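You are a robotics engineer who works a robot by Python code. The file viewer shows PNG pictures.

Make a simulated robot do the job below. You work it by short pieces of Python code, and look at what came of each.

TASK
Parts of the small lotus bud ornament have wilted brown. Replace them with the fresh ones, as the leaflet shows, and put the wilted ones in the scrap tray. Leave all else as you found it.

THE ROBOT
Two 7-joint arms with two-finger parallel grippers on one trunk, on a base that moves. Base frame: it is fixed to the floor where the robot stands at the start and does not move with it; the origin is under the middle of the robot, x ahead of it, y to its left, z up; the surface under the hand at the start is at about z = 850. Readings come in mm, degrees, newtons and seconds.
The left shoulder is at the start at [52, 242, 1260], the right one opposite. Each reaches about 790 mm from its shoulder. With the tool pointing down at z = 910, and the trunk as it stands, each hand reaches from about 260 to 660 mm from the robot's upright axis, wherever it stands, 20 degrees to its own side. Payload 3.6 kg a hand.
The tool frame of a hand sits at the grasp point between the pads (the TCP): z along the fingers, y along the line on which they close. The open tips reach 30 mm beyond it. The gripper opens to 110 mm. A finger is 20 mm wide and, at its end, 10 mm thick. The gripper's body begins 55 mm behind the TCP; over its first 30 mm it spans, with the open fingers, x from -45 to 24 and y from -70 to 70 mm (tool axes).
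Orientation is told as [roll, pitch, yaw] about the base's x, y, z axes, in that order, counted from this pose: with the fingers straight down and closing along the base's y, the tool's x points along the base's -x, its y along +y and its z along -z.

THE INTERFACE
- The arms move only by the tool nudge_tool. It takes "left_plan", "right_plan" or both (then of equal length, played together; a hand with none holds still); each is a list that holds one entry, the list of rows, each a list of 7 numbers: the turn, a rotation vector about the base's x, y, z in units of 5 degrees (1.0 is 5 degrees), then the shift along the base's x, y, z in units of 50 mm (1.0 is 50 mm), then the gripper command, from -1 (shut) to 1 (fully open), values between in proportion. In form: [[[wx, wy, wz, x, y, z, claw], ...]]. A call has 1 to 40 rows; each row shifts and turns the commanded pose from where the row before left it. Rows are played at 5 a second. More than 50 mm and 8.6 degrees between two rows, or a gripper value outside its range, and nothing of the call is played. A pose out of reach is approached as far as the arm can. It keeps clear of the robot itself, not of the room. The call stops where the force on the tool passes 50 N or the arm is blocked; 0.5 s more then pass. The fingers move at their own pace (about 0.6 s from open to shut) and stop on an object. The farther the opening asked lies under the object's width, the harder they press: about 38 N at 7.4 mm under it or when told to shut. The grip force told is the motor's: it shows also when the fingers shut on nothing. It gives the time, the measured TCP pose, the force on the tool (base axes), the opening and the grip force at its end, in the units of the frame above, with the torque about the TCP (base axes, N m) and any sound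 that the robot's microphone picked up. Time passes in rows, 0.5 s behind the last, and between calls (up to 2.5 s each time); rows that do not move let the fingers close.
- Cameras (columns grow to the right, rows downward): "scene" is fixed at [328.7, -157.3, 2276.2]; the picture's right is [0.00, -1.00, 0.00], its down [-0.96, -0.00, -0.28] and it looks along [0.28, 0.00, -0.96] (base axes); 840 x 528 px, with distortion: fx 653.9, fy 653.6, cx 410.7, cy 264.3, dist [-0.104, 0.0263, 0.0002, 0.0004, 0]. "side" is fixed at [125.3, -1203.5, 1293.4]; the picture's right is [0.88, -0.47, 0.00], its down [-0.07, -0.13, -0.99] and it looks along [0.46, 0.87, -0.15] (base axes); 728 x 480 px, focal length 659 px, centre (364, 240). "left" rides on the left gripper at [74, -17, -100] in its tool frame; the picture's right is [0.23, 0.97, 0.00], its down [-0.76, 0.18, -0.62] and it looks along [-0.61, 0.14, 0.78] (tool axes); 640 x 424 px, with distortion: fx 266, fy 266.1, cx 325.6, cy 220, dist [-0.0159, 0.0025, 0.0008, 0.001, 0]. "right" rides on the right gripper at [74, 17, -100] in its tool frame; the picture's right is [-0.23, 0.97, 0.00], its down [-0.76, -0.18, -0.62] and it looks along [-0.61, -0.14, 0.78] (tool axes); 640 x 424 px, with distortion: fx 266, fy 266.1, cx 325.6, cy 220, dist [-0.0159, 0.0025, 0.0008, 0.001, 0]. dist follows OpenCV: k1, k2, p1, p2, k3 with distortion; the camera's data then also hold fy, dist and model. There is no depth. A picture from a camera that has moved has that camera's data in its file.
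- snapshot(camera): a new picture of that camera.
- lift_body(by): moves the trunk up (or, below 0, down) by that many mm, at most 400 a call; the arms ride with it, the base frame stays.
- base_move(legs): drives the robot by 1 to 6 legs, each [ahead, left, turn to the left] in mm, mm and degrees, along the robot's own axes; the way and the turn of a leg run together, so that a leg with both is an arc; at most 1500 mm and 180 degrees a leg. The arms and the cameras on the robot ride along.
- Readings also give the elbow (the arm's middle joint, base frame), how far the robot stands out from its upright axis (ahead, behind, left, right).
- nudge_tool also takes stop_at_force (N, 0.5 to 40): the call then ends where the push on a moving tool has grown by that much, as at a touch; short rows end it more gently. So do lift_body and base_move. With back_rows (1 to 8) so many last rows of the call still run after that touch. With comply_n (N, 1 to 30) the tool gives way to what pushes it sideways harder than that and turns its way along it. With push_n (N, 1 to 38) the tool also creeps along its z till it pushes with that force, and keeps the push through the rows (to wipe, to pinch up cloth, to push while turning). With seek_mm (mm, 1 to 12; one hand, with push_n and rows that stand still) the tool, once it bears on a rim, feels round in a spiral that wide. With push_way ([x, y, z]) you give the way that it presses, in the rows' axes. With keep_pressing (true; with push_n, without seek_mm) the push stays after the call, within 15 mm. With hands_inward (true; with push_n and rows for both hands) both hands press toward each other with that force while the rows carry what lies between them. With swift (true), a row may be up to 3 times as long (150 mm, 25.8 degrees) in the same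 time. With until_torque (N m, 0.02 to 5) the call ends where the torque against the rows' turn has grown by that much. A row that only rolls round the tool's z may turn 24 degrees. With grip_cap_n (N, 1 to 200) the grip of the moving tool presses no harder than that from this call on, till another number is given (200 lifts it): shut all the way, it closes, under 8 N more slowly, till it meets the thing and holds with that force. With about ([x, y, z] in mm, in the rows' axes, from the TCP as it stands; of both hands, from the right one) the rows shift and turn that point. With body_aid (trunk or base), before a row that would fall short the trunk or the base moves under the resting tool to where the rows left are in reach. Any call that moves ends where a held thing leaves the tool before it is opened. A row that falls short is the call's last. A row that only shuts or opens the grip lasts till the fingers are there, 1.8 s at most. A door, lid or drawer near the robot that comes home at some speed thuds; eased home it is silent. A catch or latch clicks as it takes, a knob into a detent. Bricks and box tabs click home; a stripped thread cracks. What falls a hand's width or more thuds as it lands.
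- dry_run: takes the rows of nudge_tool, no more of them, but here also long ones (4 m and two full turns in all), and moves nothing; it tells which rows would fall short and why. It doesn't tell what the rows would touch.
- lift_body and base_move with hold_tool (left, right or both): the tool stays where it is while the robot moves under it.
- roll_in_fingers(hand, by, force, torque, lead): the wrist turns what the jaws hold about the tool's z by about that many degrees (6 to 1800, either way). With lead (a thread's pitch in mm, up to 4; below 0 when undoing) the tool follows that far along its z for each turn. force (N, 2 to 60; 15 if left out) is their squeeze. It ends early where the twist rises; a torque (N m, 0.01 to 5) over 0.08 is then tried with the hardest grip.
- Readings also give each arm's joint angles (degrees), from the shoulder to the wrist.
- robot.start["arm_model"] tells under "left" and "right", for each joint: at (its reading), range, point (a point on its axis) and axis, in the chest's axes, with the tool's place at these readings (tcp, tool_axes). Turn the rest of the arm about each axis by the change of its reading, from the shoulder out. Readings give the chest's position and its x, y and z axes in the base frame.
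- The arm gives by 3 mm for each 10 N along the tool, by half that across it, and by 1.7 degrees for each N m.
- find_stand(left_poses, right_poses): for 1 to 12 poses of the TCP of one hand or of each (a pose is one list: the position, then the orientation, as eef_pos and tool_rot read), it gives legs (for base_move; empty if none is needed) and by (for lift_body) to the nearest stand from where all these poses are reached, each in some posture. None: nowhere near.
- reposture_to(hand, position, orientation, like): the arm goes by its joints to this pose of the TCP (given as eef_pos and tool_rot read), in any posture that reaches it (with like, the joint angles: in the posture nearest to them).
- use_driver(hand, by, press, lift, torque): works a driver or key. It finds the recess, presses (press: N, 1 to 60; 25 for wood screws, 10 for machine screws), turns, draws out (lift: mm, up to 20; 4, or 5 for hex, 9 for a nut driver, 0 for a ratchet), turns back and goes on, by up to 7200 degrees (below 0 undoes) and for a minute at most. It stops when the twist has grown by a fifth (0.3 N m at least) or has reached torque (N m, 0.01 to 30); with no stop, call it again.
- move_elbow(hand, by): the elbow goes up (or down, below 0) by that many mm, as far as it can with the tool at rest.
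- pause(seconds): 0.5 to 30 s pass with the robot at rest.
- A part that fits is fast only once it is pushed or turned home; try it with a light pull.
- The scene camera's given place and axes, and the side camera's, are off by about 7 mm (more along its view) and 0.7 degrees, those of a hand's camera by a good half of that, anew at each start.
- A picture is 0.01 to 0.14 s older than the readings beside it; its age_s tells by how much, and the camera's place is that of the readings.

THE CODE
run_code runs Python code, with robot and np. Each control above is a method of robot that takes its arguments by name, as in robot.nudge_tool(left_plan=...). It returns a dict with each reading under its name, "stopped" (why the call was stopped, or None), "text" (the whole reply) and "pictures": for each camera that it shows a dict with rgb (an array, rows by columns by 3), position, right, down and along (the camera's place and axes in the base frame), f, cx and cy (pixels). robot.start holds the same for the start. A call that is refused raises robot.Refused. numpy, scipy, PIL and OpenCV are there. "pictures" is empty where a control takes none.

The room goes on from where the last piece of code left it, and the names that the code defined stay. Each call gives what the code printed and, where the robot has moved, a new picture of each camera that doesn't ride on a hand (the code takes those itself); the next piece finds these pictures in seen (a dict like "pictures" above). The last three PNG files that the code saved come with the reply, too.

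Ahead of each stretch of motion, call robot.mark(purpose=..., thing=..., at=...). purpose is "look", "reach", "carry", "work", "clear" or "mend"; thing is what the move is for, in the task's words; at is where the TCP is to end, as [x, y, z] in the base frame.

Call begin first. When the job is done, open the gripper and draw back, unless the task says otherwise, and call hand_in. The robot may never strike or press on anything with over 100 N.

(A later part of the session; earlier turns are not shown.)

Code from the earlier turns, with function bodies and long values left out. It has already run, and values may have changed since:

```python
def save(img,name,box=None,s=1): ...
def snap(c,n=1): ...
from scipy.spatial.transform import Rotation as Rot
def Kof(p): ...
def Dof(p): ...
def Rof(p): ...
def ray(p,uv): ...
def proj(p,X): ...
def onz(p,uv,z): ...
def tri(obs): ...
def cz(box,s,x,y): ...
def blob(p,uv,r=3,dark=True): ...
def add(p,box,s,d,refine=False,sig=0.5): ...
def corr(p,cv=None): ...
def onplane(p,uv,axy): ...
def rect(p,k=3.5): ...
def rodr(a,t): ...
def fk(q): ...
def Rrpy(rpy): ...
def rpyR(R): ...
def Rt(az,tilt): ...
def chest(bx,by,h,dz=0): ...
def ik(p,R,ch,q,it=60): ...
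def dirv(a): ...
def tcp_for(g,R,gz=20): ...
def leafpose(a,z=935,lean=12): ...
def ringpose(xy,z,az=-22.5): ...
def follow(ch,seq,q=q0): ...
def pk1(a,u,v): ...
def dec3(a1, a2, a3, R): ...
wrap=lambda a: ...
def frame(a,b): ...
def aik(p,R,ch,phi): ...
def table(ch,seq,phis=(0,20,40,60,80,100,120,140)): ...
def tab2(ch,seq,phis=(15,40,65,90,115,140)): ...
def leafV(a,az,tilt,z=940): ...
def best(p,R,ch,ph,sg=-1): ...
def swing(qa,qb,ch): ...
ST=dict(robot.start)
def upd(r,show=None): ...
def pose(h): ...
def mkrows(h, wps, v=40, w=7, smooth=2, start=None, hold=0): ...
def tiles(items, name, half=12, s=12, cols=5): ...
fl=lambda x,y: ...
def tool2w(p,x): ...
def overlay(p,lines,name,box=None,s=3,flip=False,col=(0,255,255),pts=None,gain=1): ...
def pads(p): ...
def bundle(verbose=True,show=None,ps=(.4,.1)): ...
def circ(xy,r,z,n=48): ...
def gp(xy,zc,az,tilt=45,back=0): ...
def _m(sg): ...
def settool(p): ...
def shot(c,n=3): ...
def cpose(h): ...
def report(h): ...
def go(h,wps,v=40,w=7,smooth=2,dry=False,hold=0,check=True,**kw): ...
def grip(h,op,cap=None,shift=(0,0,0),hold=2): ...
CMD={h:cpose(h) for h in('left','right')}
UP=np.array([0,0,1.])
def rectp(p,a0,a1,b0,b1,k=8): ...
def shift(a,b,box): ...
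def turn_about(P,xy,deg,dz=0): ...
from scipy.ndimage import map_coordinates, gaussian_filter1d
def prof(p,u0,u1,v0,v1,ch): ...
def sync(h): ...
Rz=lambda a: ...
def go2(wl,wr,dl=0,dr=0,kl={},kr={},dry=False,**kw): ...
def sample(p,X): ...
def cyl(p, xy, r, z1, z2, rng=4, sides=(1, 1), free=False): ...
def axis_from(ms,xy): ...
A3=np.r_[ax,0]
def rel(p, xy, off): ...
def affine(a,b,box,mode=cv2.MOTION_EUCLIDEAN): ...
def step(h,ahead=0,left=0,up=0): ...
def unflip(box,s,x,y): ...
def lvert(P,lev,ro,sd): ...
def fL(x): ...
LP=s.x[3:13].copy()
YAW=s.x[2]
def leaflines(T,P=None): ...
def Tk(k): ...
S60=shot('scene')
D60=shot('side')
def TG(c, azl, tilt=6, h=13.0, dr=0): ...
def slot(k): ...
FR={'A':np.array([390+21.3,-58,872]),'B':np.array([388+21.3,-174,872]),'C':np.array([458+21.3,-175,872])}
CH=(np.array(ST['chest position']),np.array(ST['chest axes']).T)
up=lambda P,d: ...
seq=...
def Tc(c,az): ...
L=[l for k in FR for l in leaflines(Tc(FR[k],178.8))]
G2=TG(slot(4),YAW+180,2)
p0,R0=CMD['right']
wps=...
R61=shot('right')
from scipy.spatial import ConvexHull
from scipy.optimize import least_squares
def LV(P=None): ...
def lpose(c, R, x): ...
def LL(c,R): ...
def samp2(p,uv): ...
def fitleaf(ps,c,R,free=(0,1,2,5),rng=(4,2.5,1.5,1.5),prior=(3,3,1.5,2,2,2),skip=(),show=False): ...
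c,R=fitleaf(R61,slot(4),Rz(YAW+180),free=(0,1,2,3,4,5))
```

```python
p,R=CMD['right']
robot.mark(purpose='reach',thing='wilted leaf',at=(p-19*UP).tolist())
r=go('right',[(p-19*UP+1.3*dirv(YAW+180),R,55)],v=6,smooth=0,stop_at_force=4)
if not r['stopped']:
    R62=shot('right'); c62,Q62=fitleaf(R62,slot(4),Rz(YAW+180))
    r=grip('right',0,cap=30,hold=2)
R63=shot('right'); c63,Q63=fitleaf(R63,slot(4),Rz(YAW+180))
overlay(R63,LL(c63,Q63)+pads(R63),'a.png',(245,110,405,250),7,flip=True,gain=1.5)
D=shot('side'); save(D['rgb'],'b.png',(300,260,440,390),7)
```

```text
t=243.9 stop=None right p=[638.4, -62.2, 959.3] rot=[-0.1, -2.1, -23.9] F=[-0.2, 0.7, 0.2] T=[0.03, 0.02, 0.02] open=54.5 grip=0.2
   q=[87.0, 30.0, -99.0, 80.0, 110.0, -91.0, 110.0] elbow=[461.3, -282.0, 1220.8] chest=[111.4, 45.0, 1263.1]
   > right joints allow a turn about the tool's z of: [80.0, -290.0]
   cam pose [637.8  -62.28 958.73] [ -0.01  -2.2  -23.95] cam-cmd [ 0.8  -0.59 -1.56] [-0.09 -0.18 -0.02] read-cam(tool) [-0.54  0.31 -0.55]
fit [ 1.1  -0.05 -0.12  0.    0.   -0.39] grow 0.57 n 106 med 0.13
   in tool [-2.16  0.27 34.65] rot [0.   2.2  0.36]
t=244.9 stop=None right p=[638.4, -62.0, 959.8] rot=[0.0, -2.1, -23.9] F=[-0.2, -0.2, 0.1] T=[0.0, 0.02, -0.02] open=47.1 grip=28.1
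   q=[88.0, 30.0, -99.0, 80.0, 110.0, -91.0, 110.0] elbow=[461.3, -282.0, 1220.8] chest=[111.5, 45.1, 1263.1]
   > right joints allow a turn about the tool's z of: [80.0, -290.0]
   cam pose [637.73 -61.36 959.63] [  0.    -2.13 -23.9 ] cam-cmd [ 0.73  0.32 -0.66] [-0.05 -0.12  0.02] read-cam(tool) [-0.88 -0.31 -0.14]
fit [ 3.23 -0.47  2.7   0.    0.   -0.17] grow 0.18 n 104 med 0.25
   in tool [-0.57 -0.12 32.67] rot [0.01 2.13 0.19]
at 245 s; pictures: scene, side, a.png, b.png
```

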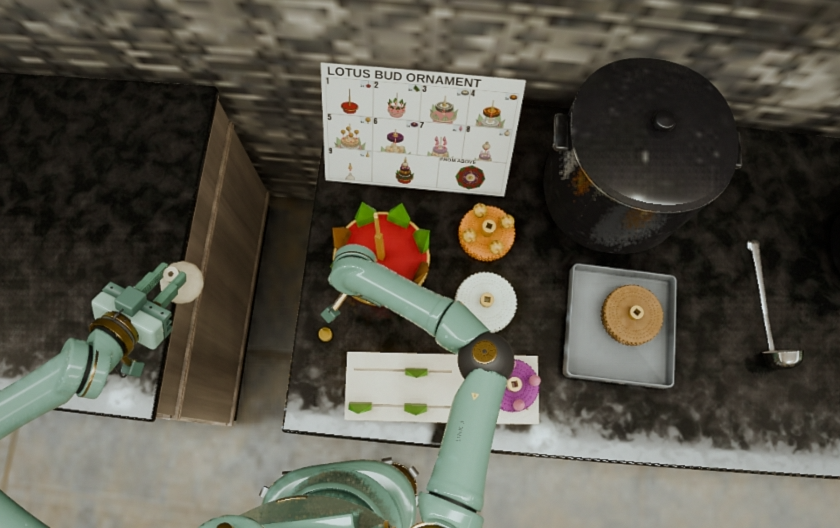

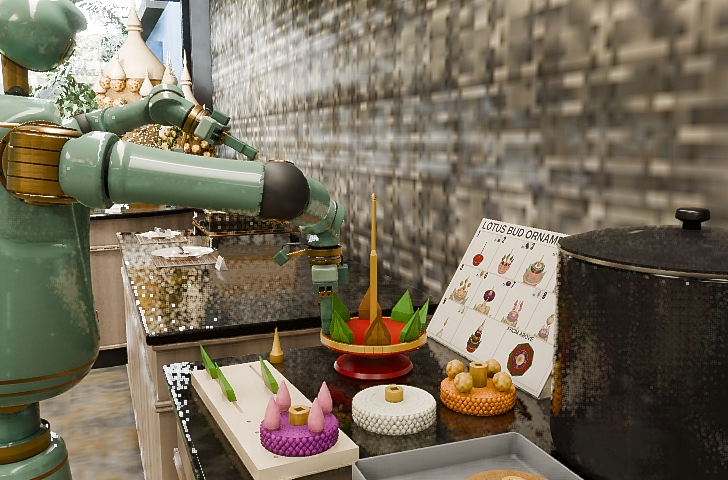

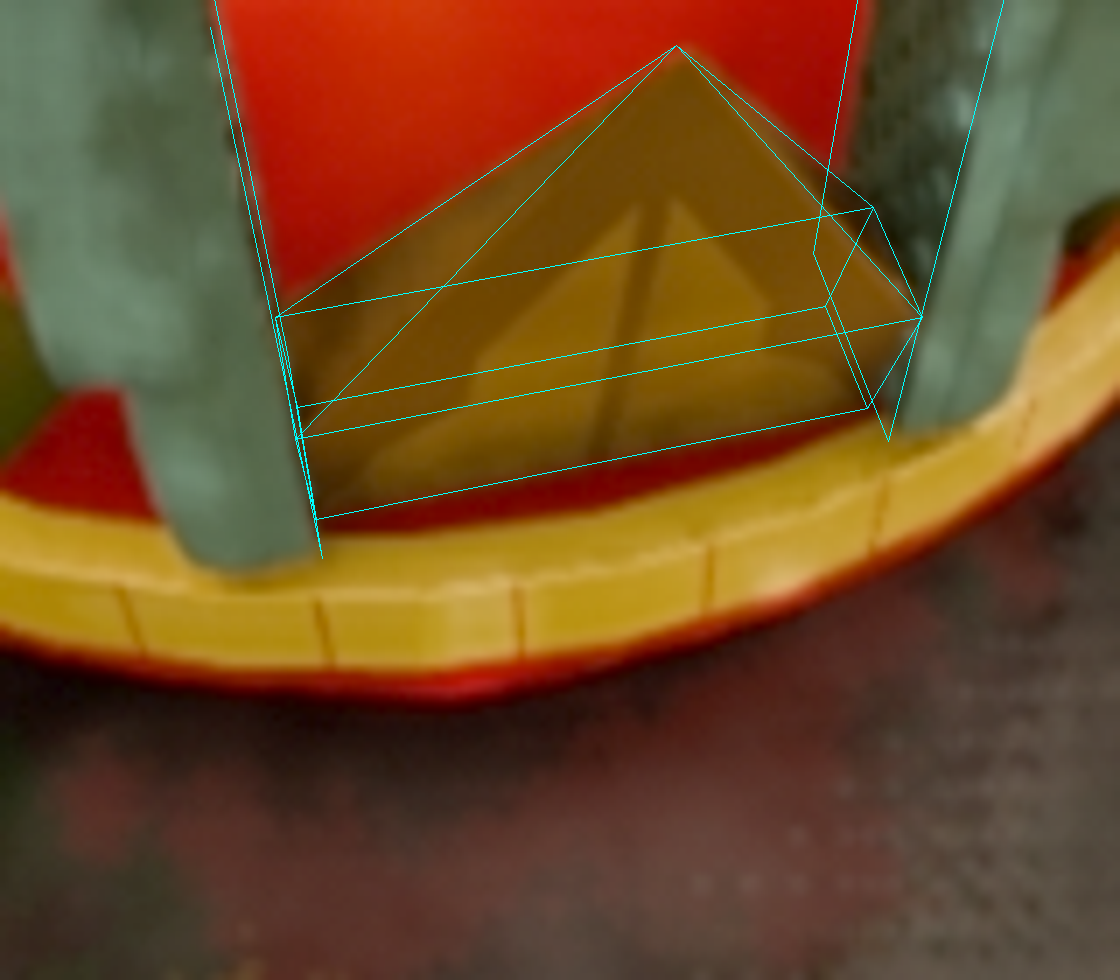

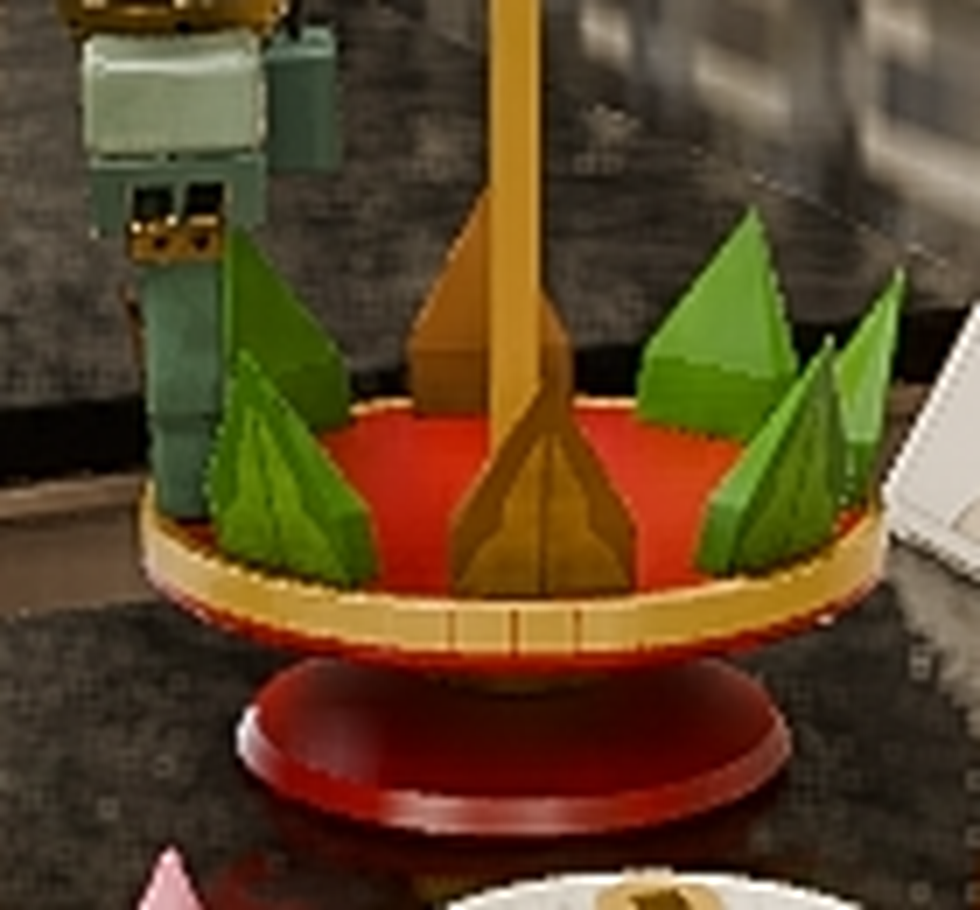

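```python
W2G=CMD['right']; p,R=W2G
robot.mark(purpose='work',thing='wilted leaf',at=(p+30*UP).tolist())
r=go('right',[(p+8*UP,R,None,2),(p+30*UP,R,None,5)],smooth=0,stop_at_force=10)
R64=shot('right')
save((255*(R64['rgb']/255)**0.66)[::-1,::-1],'a.png',(640-405,424-250,640-245,424-90),7)
D=shot('side'); save(D['rgb'],'b.png',(300,260,440,390),7)
```

```text
t=247.2 stop=None right p=[639.3, -62.5, 989.6] rot=[0.0, -2.1, -23.9] F=[-0.2, -0.1, -0.3] T=[-0.03, -0.01, 0.03] open=47.1 grip=28.8
   q=[91.0, 31.0, -98.0, 82.0, 114.0, -94.0, 112.0] elbow=[461.4, -286.2, 1237.1] chest=[111.4, 45.1, 1263.1]
   > right joints allow a turn about the tool's z of: [80.0, -290.0]
   cam pose [638.6  -61.48 989.3 ] [ -0.05  -2.09 -23.95] cam-cmd [ 1.6   0.21 -0.99] [-0.08 -0.06 -0.03] read-cam(tool) [-1.07 -0.65 -0.26]
at 247 s; pictures: scene, side, a.png, b.png
```

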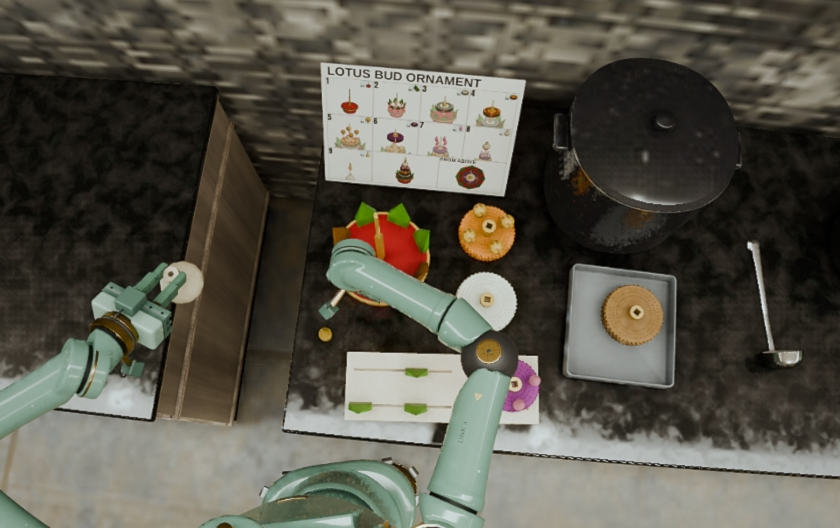

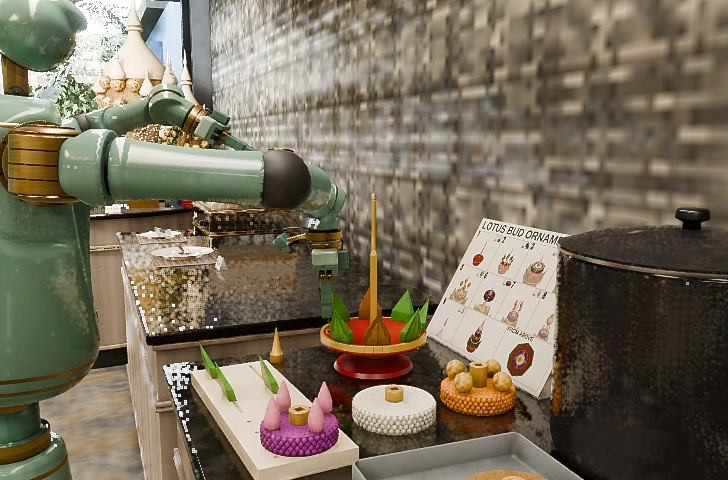

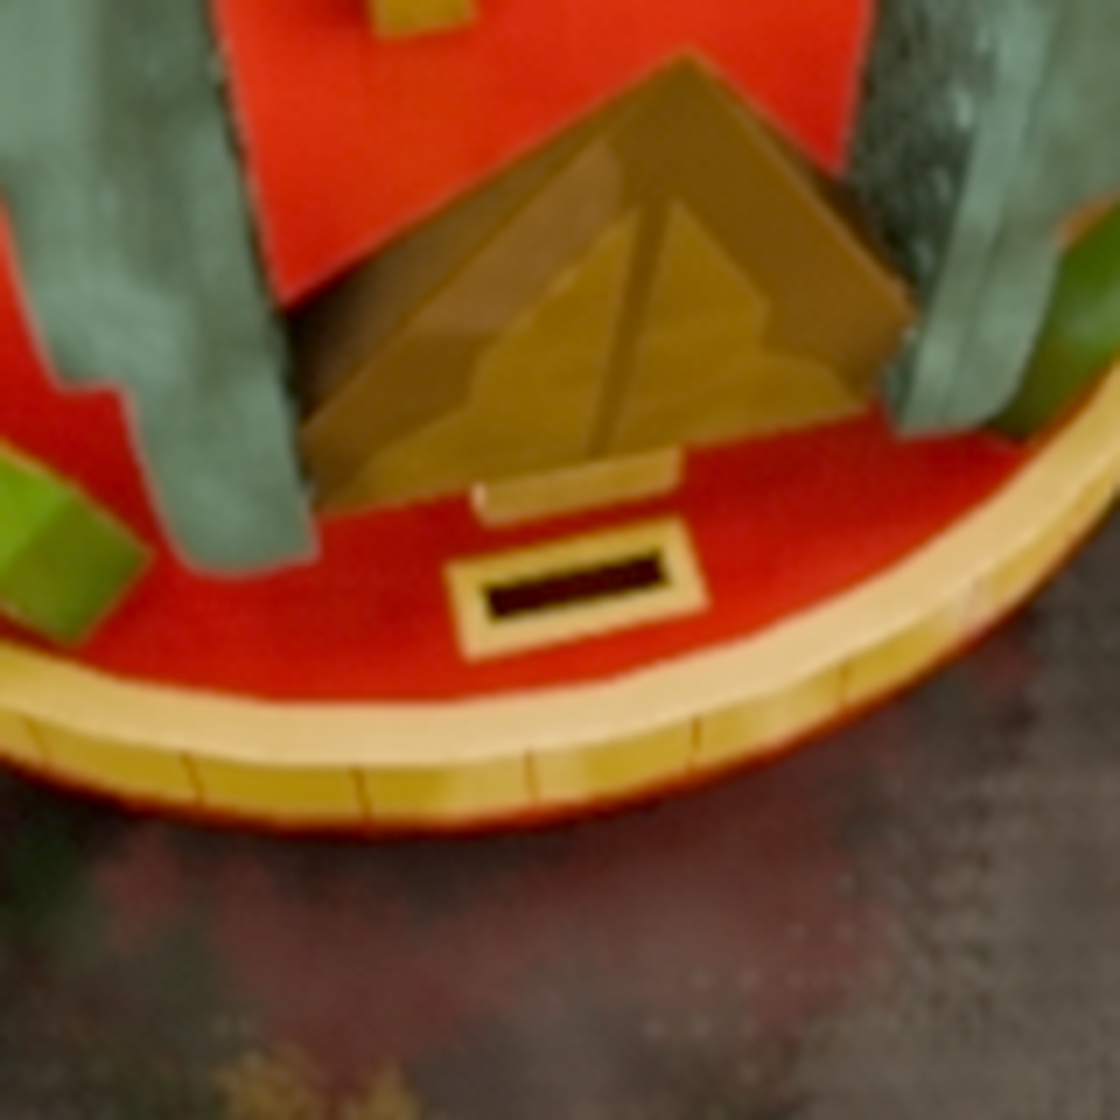

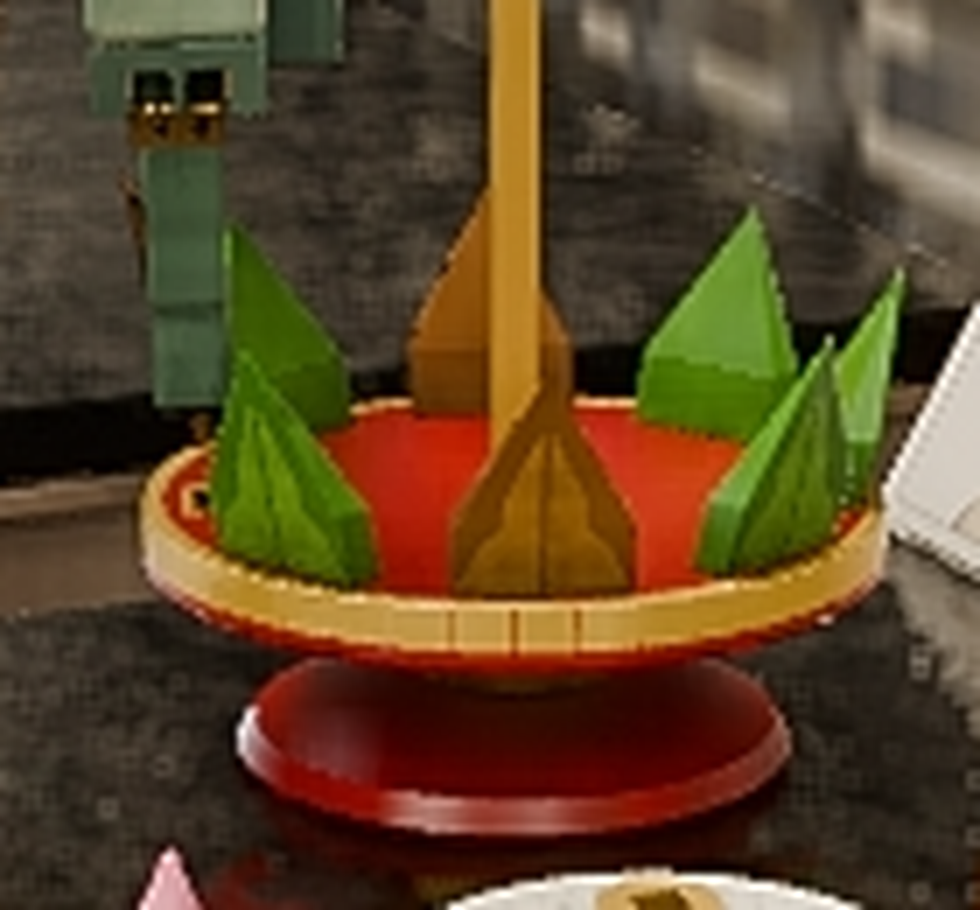

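```python
R64=shot('right',6)
box=(640-405,424-250,640-245,424-90)
def uf(x,y,box=box,s=7):  # flipped crop px -> original px
    return np.array([639-(box[0]+(x+0.5)/s-0.5),423-(box[1]+(y+0.5)/s-0.5)])
q=corr(R64)
for nm,pts in (('hole',[(483,588),(661,548),(669,583),(490,623)]),('frame',[(445,563),(682,514),(708,606),(467,661)])):
    X=np.array([onz(q,uf(*a),924.5) for a in pts]); loc=(X-np.r_[A3[:2],924.5])@Rz(YAW+180); print(nm,np.round(loc[:,:2],2).tolist(),loc.mean(0))
# rectified plate
def plane(p,c,R,w=20,h=14,k=20):
    a,b=np.meshgrid(np.linspace(-w,w,int(2*w*k)),np.linspace(-h,h,int(2*h*k)))
    return np.clip(sample(p,np.array(c)+b[...,None]*R[:,0]+a[...,None]*R[:,1]),0,255)
save(255*(plane(R64,slot(4),Rz(YAW+180))/255)**0.66,'a.png')
save((255*(R64['rgb']/255)**0.66)[::-1,::-1],'b.png',(290,225,350,280),16)
c64,Q64=fitleaf(R64,slot(4)+30*UP,Rz(YAW+180),free=(0,1,2,3,4,5))
print(R64['tcp'],R64['R'].T@(q['position']-R64['tcp']))
```

```text
hole [[87.76, -9.99], [87.5, 8.27], [91.49, 8.01], [91.67, -10.1]] [89.61 -0.95  0.  ]
frame [[84.14, -13.12], [84.2, 11.38], [94.82, 11.05], [95.12, -13.08]] [89.57 -0.94  0.  ]
fit [ 1.38 -1.18  1.17 -1.15  0.35 -0.08] grow 0.52 n 104 med 0.16
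   in tool [-1.56  0.37 33.91] rot [-1.2   1.74  0.07]
[638.6  -61.48 989.3 ] [  82.37   21.13 -102.16]
at 247 s; pictures: a.png, b.png
```

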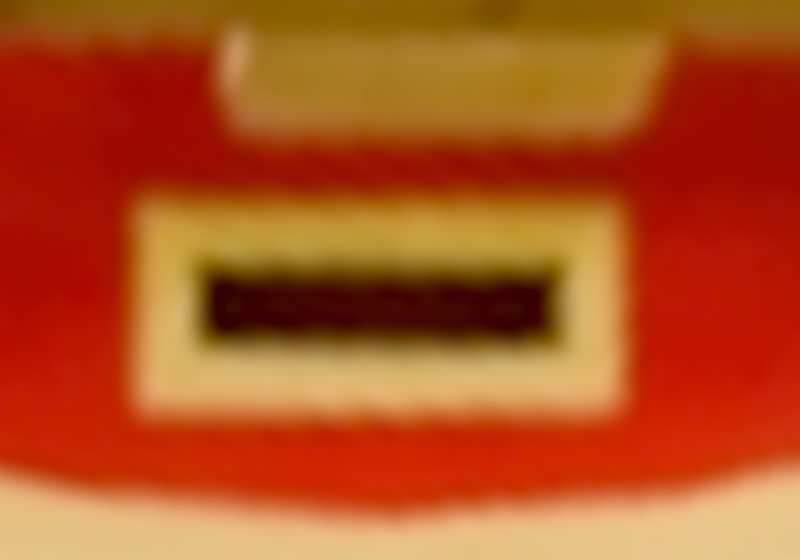

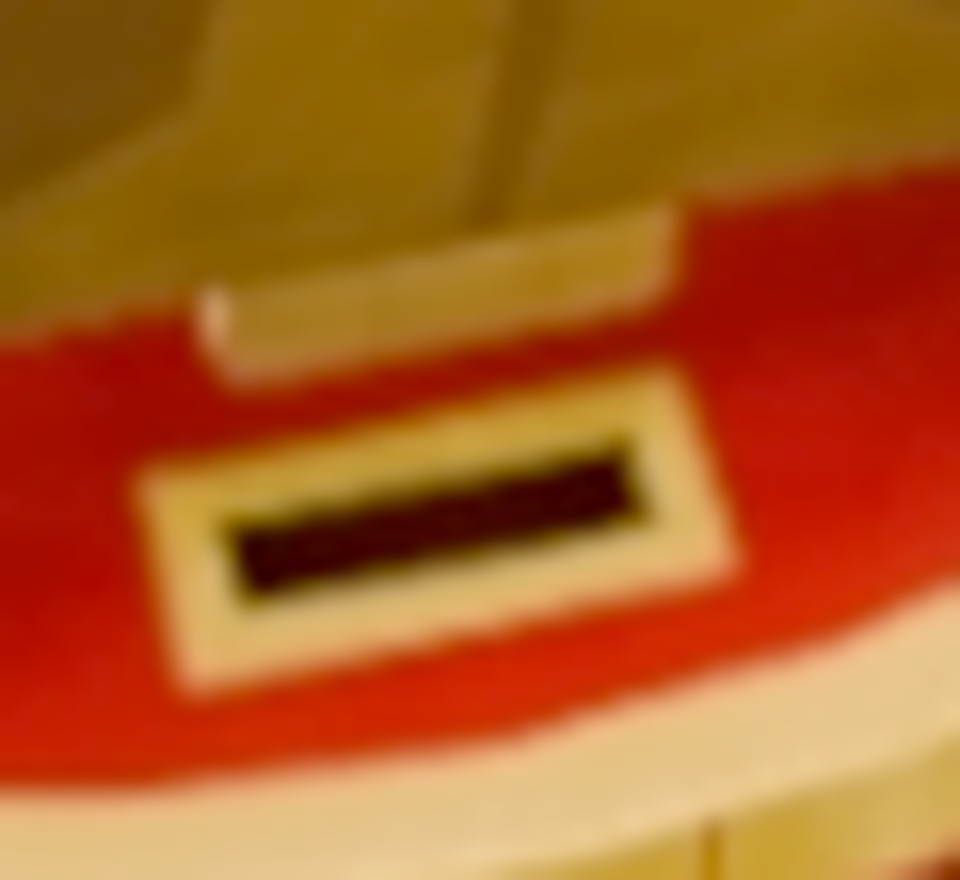

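```python
SL64=np.array([onz(q,uf(*a),924.5) for a in [(445,563),(682,514),(708,606),(467,661)]]).mean(0)
SLOT_T=R64['R'].T@(SL64-R64['tcp']); print(SLOT_T)
TAB=np.array([-2.0,0,49.0])
def traypose(xy,az,tilt=30,z=855): 
    R=Rt(az,tilt); return np.r_[xy,z]-R@TAB,R
T1=traypose((568,-562),-20)
p,R=CMD['right']
robot.mark(purpose='carry',thing='wilted leaf',at=T1[0].tolist())
wps=[(p+np.array([-12,0,30]),R,None,22),(np.array([590,-110,1055]),R,None,35),(np.array([560,-400,1050]),Rt(-21,18),None,45),(T1[0]+np.array([0,12,75]),T1[1],None,40),(T1[0]+12*UP,T1[1],None,25),(T1[0],T1[1],None,10)]
r=go('right',wps)
R65=shot('right'); save(R65['rgb'][::-1,::-1],'a.png',s=2)
```

```text
[-0.44  0.16 64.86]
t=251.9 stop=None right p=[544.0, -553.7, 896.9] rot=[0.1, -30.4, -20.0] F=[-1.1, -1.2, 0.4] T=[-0.01, -0.04, 0.0] open=47.1 grip=28.6
   q=[75.0, 90.0, -110.0, 85.0, 75.0, -28.0, 50.0] elbow=[228.9, -496.9, 1245.2] chest=[111.5, 44.8, 1262.6]
   > right joints allow a turn about the tool's z of: [120.0, -220.0]
   cam pose [ 543.68 -553.93  896.44] [  0.24 -30.33 -20.19] cam-cmd [ 0.33 -0.9   0.  ] [ 0.08 -0.38 -0.07] read-cam(tool) [-0.42  0.33 -0.29]
at 252 s; pictures: scene, side, a.png
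```

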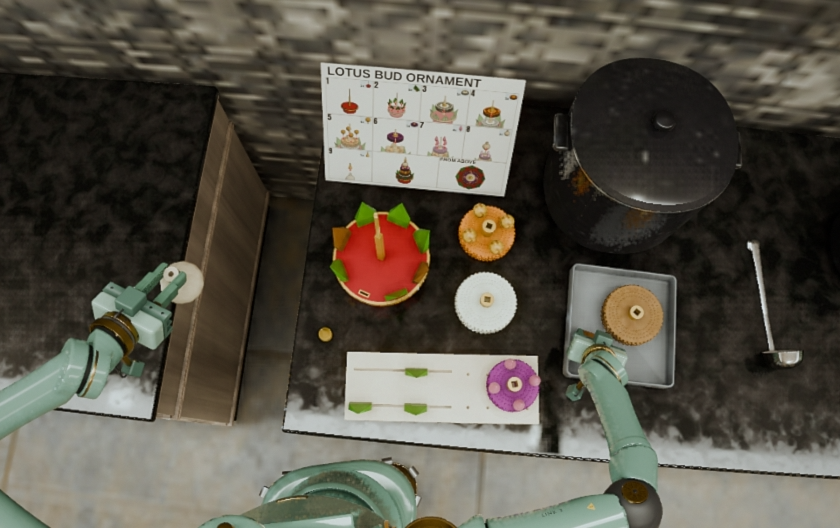

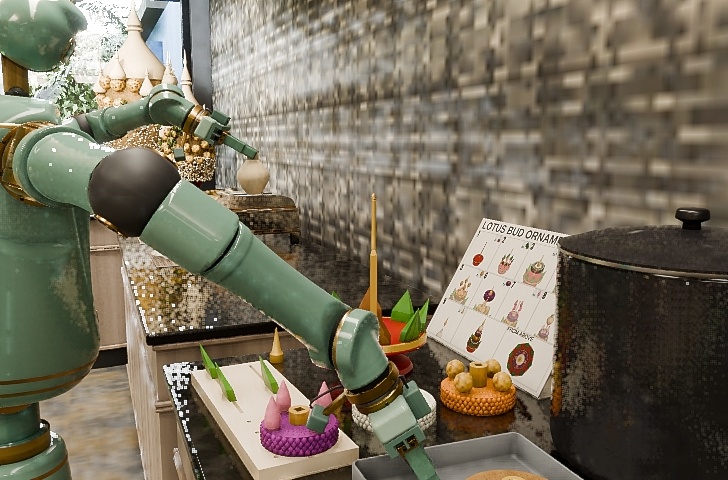

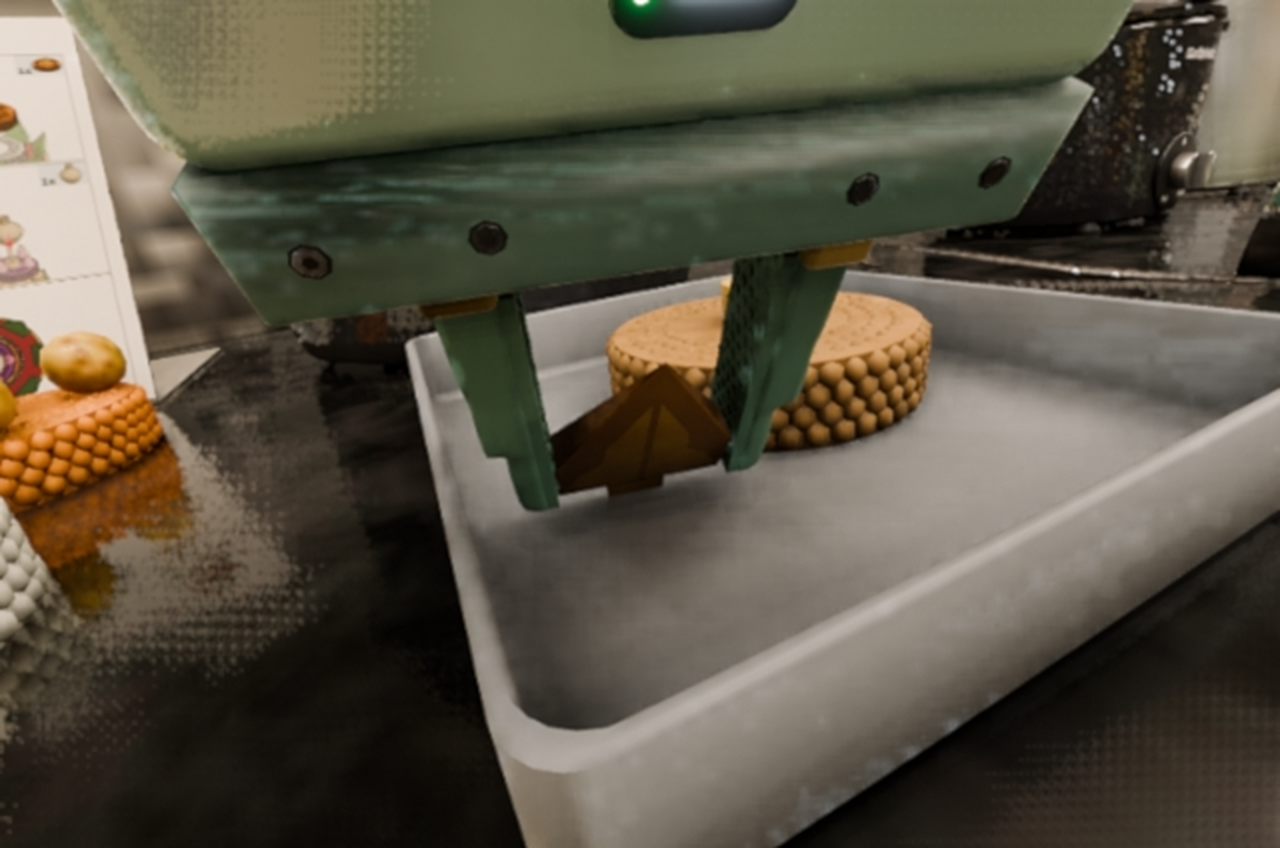

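```python
p,R=CMD['right']
robot.mark(purpose='clear',thing='wilted leaf',at=(p+60*UP).tolist())
grip('right',57,hold=0)
GC=TG(FR['C'],178.8,2)
robot.mark(purpose='reach',thing='fresh leaf',at=GC[0].tolist())
wps=[(p+np.array([0,3,55]),R,57,30),(np.array([530,-440,1012]),Rt(-13,18),57,45),(np.array([490,-215,1005]),Rt(-2,3),57,45),(GC[0]+np.array([0,0,72]),GC[1],57,30),(GC[0]+22*UP,GC[1],57,20)]
r=go('right',wps)
R66=shot('right',4); D66=shot('side',4)
c,Q=fitleaf(R66,FR['C'],Rz(178.8),free=(0,1,2,3,4,5))
overlay(R66,LL(c,Q)+pads(R66),'a.png',(245,110,405,250),7,flip=True,gain=1.2)
overlay(D66,LL(c,Q),'b.png',(200,320,320,420),8)
```

```text
t=252.4 stop=None right p=[544.3, -553.2, 895.2] rot=[0.1, -30.4, -20.0] F=[-0.5, 0.3, 0.1] T=[0.01, 0.02, -0.01] open=57.0 grip=0.0
   q=[75.0, 90.0, -110.0, 85.0, 75.0, -28.0, 50.0] elbow=[231.8, -498.2, 1243.4] chest=[111.4, 44.8, 1262.6]
   > right joints allow a turn about the tool's z of: [120.0, -220.0]
   cam pose [ 544.88 -553.46  896.86] [  0.23 -30.34 -20.08] cam-cmd [ 1.53 -0.43  0.42] [ 0.07 -0.39  0.03] read-cam(tool) [1.39 0.04 1.11]
t=255.9 stop=None right p=[481.3, -175.0, 928.4] rot=[0.1, -2.4, -1.3] F=[-0.7, -1.0, 0.3] T=[-0.02, -0.01, 0.02] open=57.0 grip=0.0
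   q=[77.0, 62.0, -98.0, 123.0, 93.0, -88.0, 100.0] elbow=[359.5, -429.5, 1206.3] chest=[111.5, 45.0, 1262.6]
   > right joints allow a turn about the tool's z of: [70.0, -270.0]
   cam pose [ 480.1  -175.59  928.67] [ 0.04 -2.31 -1.29] cam-cmd [ 0.06 -0.68 -0.32] [ 0.04 -0.31 -0.09] read-cam(tool) [-1.17  0.61  0.32]
fit [-1.38  0.58 -0.61 -0.11  0.47  0.01] grow 0.85 n 91 med 0.06
   in tool [-3.25  0.06 57.45] rot [-0.07  1.84 -0.1 ]
at 256 s; pictures: scene, side, a.png, b.png
```

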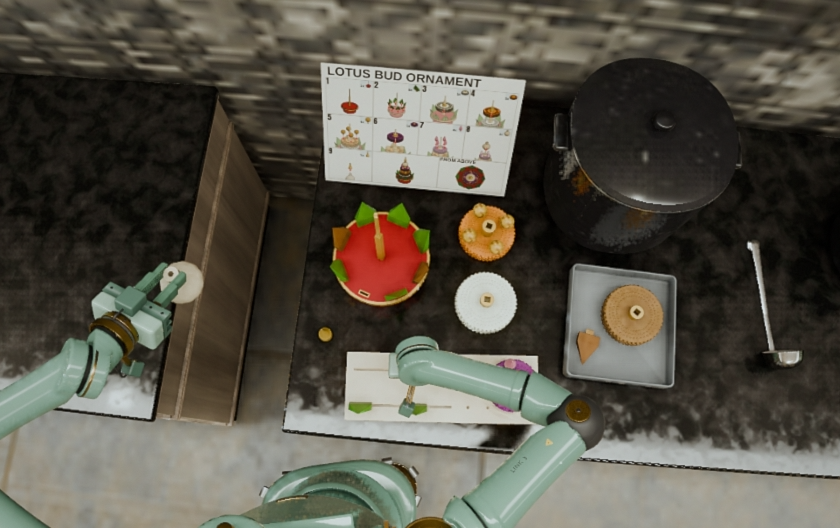

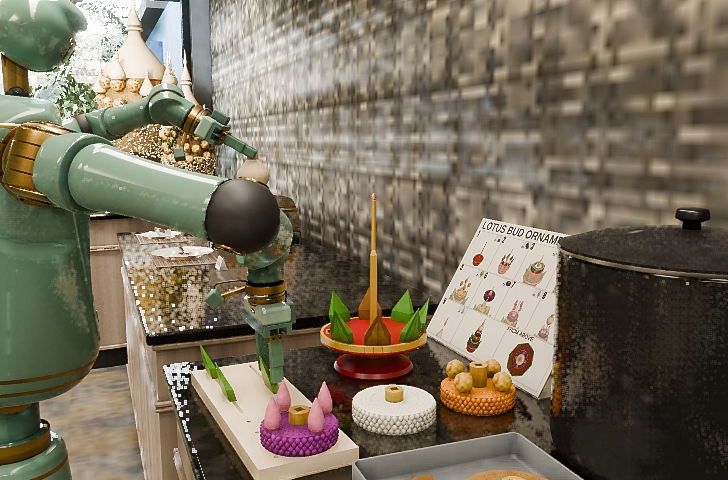

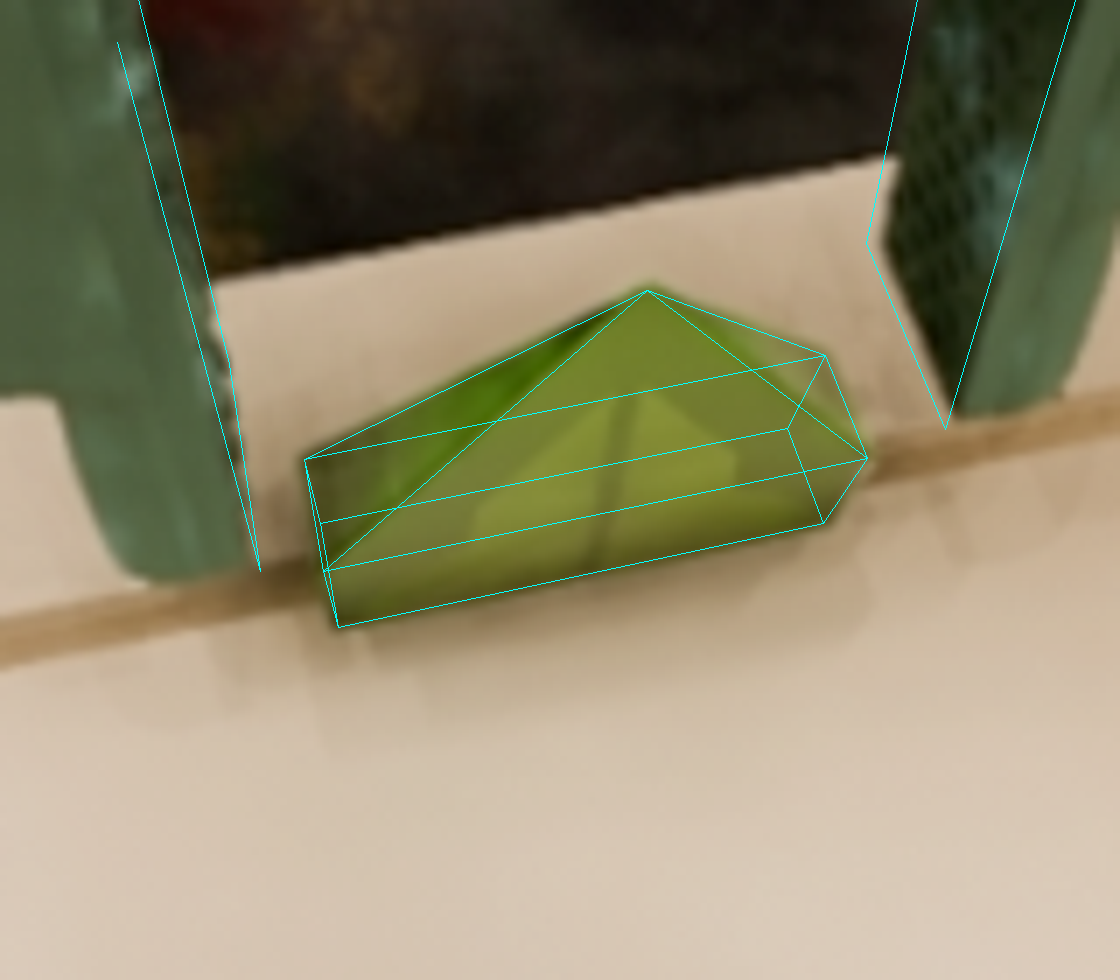

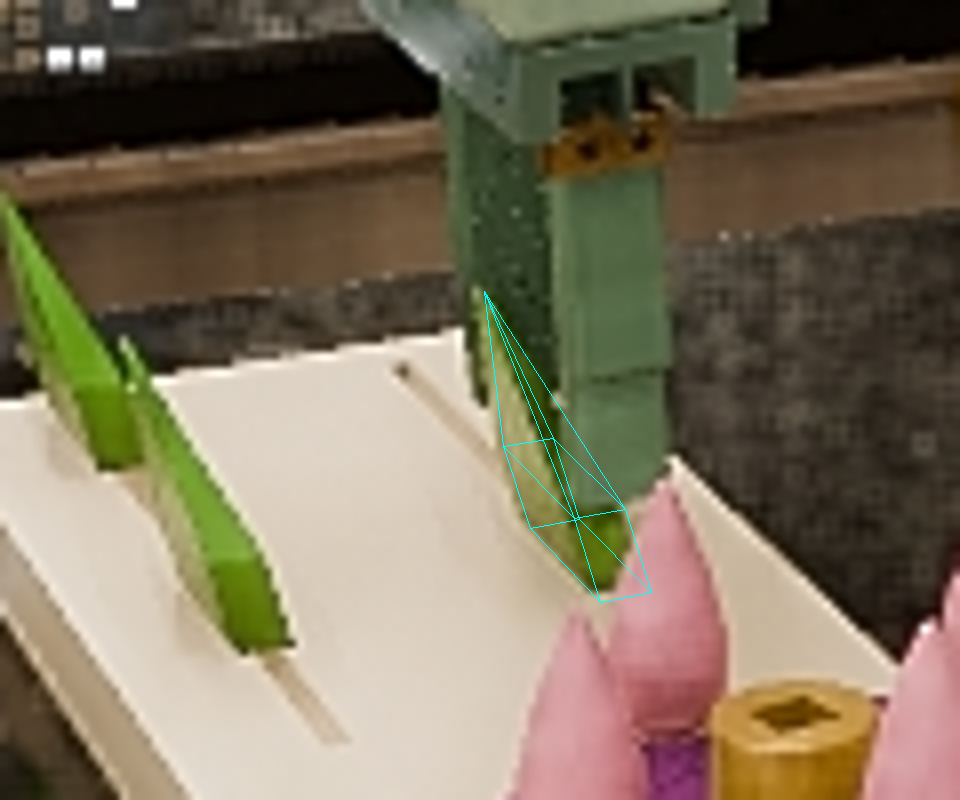

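```python
p,R=CMD['right']
d=R66['R']@(np.array([-3.25,0.06,57.45])-np.array([-2.7,0.1,35.5])); print(d)
r=go('right',[(p+d,R,54)],v=8,smooth=0,stop_at_force=4)
if not r['stopped']:
    R67=shot('right',4); c,Q=fitleaf(R67,FR['C'],Rz(178.8),free=(0,1,2,3,4,5)); fitleaf(R62,slot(4),Rz(YAW+180),free=(0,1,2,3,4,5))
    r=grip('right',0,cap=30,hold=2)
R68=shot('right',4)
g=lambda p:(255*(p['rgb']/255)**0.66)[::-1,::-1][424-250:424-110,640-405:640-245]
save(np.hstack([g(R63),g(R68)]),'a.png',s=5)
```

```text
[  1.43  -0.06 -21.91]
t=257.1 stop=None right p=[482.5, -174.4, 905.4] rot=[0.1, -2.3, -1.3] F=[0.3, 0.8, -0.5] T=[0.01, 0.0, -0.01] open=54.0 grip=0.0
   q=[74.0, 61.0, -98.0, 120.0, 90.0, -86.0, 98.0] elbow=[361.9, -424.1, 1191.8] chest=[111.6, 45.0, 1262.6]
   > right joints allow a turn about the tool's z of: [70.0, -270.0]
   cam pose [ 481.02 -173.19  906.92] [ 0.01 -2.12 -1.18] cam-cmd [-0.47  1.78 -0.16] [ 0.01 -0.12  0.02] read-cam(tool) [-1.45 -1.18  1.57]
fit [ 0.9  -0.93  2.52  0.06  0.59 -0.19] grow 0.61 n 106 med 0.1
   in tool [-1.22 -0.82 32.47] rot [0.08 1.53 0.21]
fit [ 0.41  0.03 -0.66 -0.05  0.58 -0.31] grow 0.95 n 106 med 0.11
   in tool [-2.82  0.19 35.22] rot [-0.05  1.62  0.29]
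t=258.3 stop=None right p=[482.4, -174.9, 905.4] rot=[0.1, -2.3, -1.2] F=[-0.5, -0.5, 2.2] T=[0.04, -0.01, 0.0] open=46.9 grip=29.3
   q=[74.0, 61.0, -98.0, 120.0, 90.0, -86.0, 98.0] elbow=[361.9, -424.1, 1191.8] chest=[111.4, 45.0, 1262.6]
   > right joints allow a turn about the tool's z of: [70.0, -270.0]
   cam pose [ 480.95 -173.64  906.93] [ 0.02 -2.13 -1.15] cam-cmd [-0.54  1.33 -0.14] [ 0.02 -0.13  0.05] read-cam(tool) [-1.42 -1.23  1.59]
at 258 s; pictures: scene, side, a.png
```

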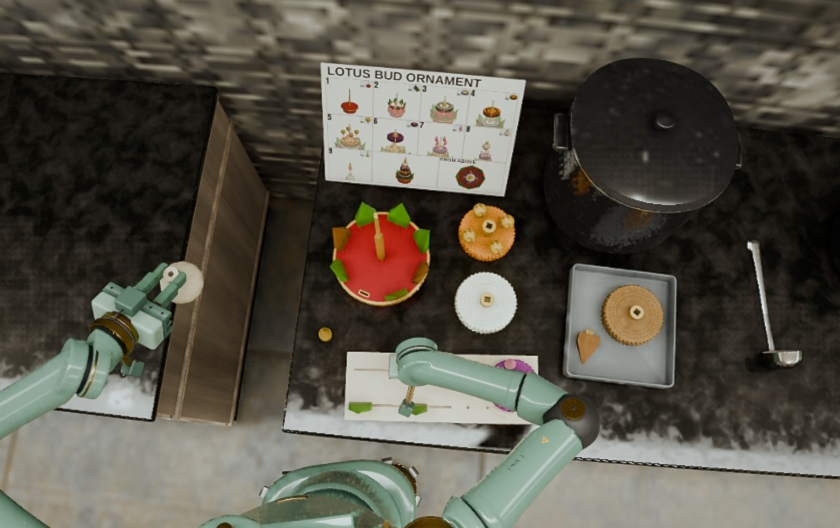

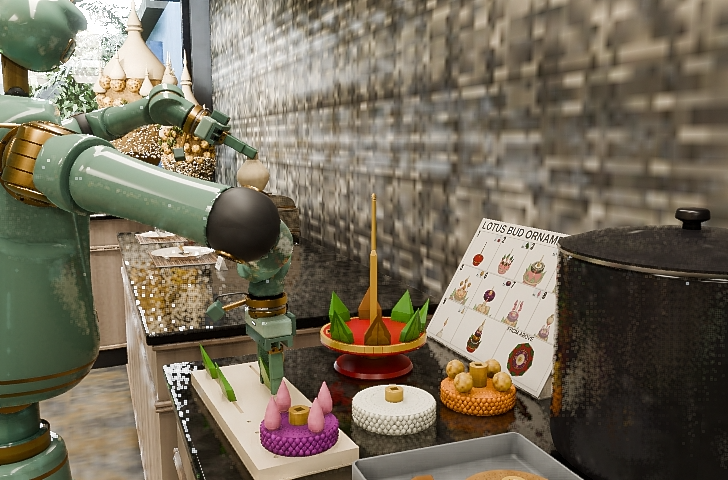

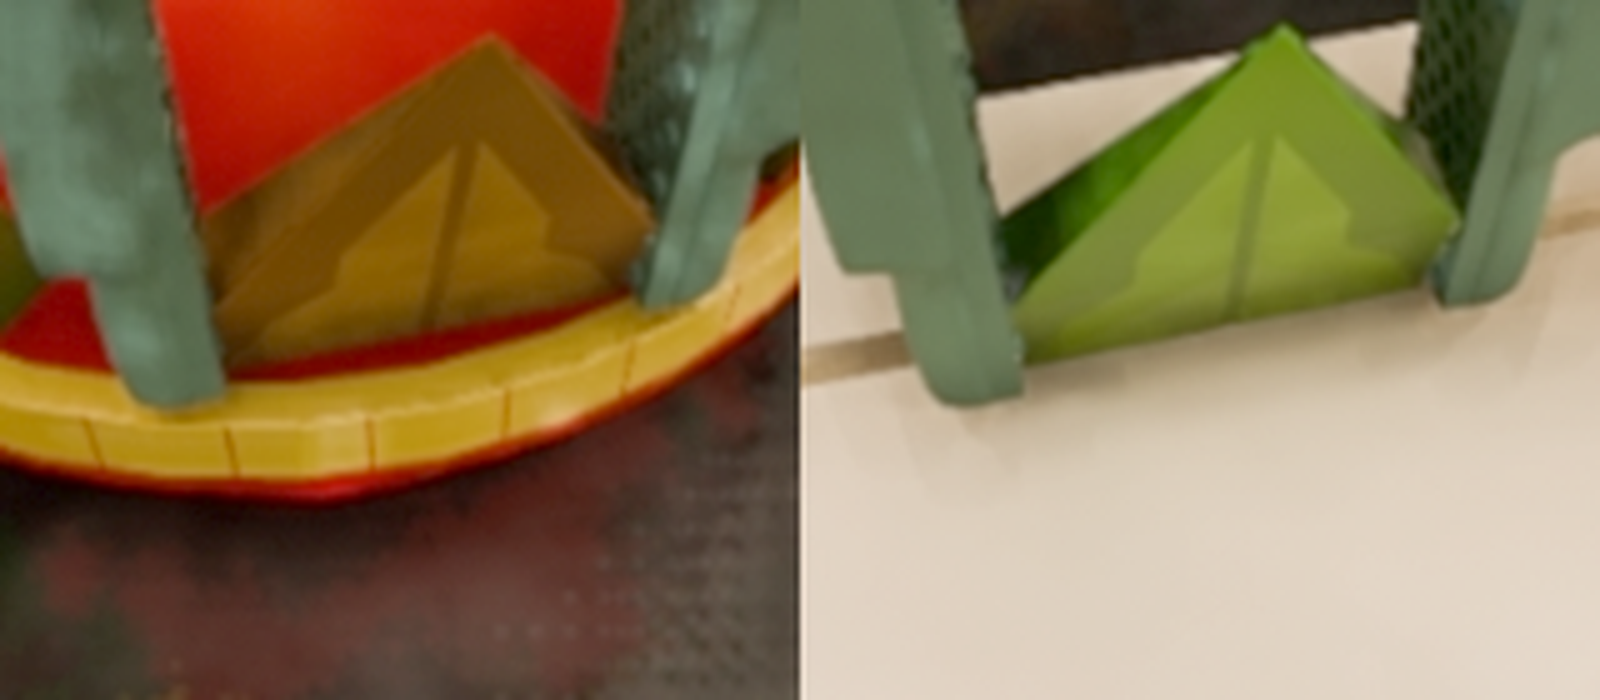

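```python
p,R=CMD['right']; P,Q=W2G
robot.mark(purpose='carry',thing='fresh leaf',at=P.tolist())
wps=[(p+20*UP,R,None,7),(p+np.array([3,2,42]),R,None,20),(np.array([555,-80,1002]),Rt(-17,2),None,35),(P+np.array([-20,9,44]),Q,None,30),(P+np.array([0,0,35]),Q,None,15),(P+20*UP,Q,None,8)]
r=go('right',wps,smooth=1.5)
R69=shot('right',6); D69=shot('side',4)
g=lambda p:(255*(p['rgb']/255)**0.66)[::-1,::-1][424-250:424-130,640-385:640-265]
save(np.hstack([g(R64),g(R69)]),'a.png',s=7)
save(np.hstack([D['rgb'][300:345,310:355],D69['rgb'][300:345,310:355]]),'b.png',s=16)
```

```text
Traceback (most recent call last):
  File "code76", line 4, in <module>
    r=go('right',wps,smooth=1.5)
  File "code23", line 22, in go
    rows,c,tr=mkrows(h,wps,v,w,smooth,CMD[h],hold)
              ~~~~~~^^^^^^^^^^^^^^^^^^^^^^^^^^^^^^
  File "code14", line 25, in mkrows
    for i in range(1,n+smooth+1):
             ~~~~~^^^^^^^^^^^^^^
TypeError: 'float' object cannot be interpreted as an integer
at 258 s; pictures: none, as the robot has not moved
```

```python
r=go('right',wps,smooth=2)
R69=shot('right',6); D69=shot('side',4)
g=lambda p:(255*(p['rgb']/255)**0.66)[::-1,::-1][424-250:424-130,640-385:640-265]
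save(np.hstack([g(R64),g(R69)]),'a.png',s=7)
save(np.hstack([D['rgb'][300:345,310:355],D69['rgb'][300:345,310:355]]),'b.png',s=16)
```

```text
t=261.7 stop=None right p=[637.8, -61.9, 979.8] rot=[0.1, -2.5, -23.8] F=[0.5, -0.2, 0.0] T=[-0.05, -0.03, 0.01] open=46.9 grip=30.1
   q=[86.0, 31.0, -94.0, 81.0, 111.0, -97.0, 113.0] elbow=[460.6, -287.2, 1213.7] chest=[111.5, 45.1, 1262.6]
   > right joints allow a turn about the tool's z of: [60.0, -290.0]
   cam pose [638.51 -61.58 979.47] [  0.09  -2.47 -23.93] cam-cmd [ 1.51  0.11 -0.82] [-0.1  -0.46  0.  ] read-cam(tool) [ 0.5  -0.58 -0.36]
at 262 s; pictures: scene, side, a.png, b.png
```

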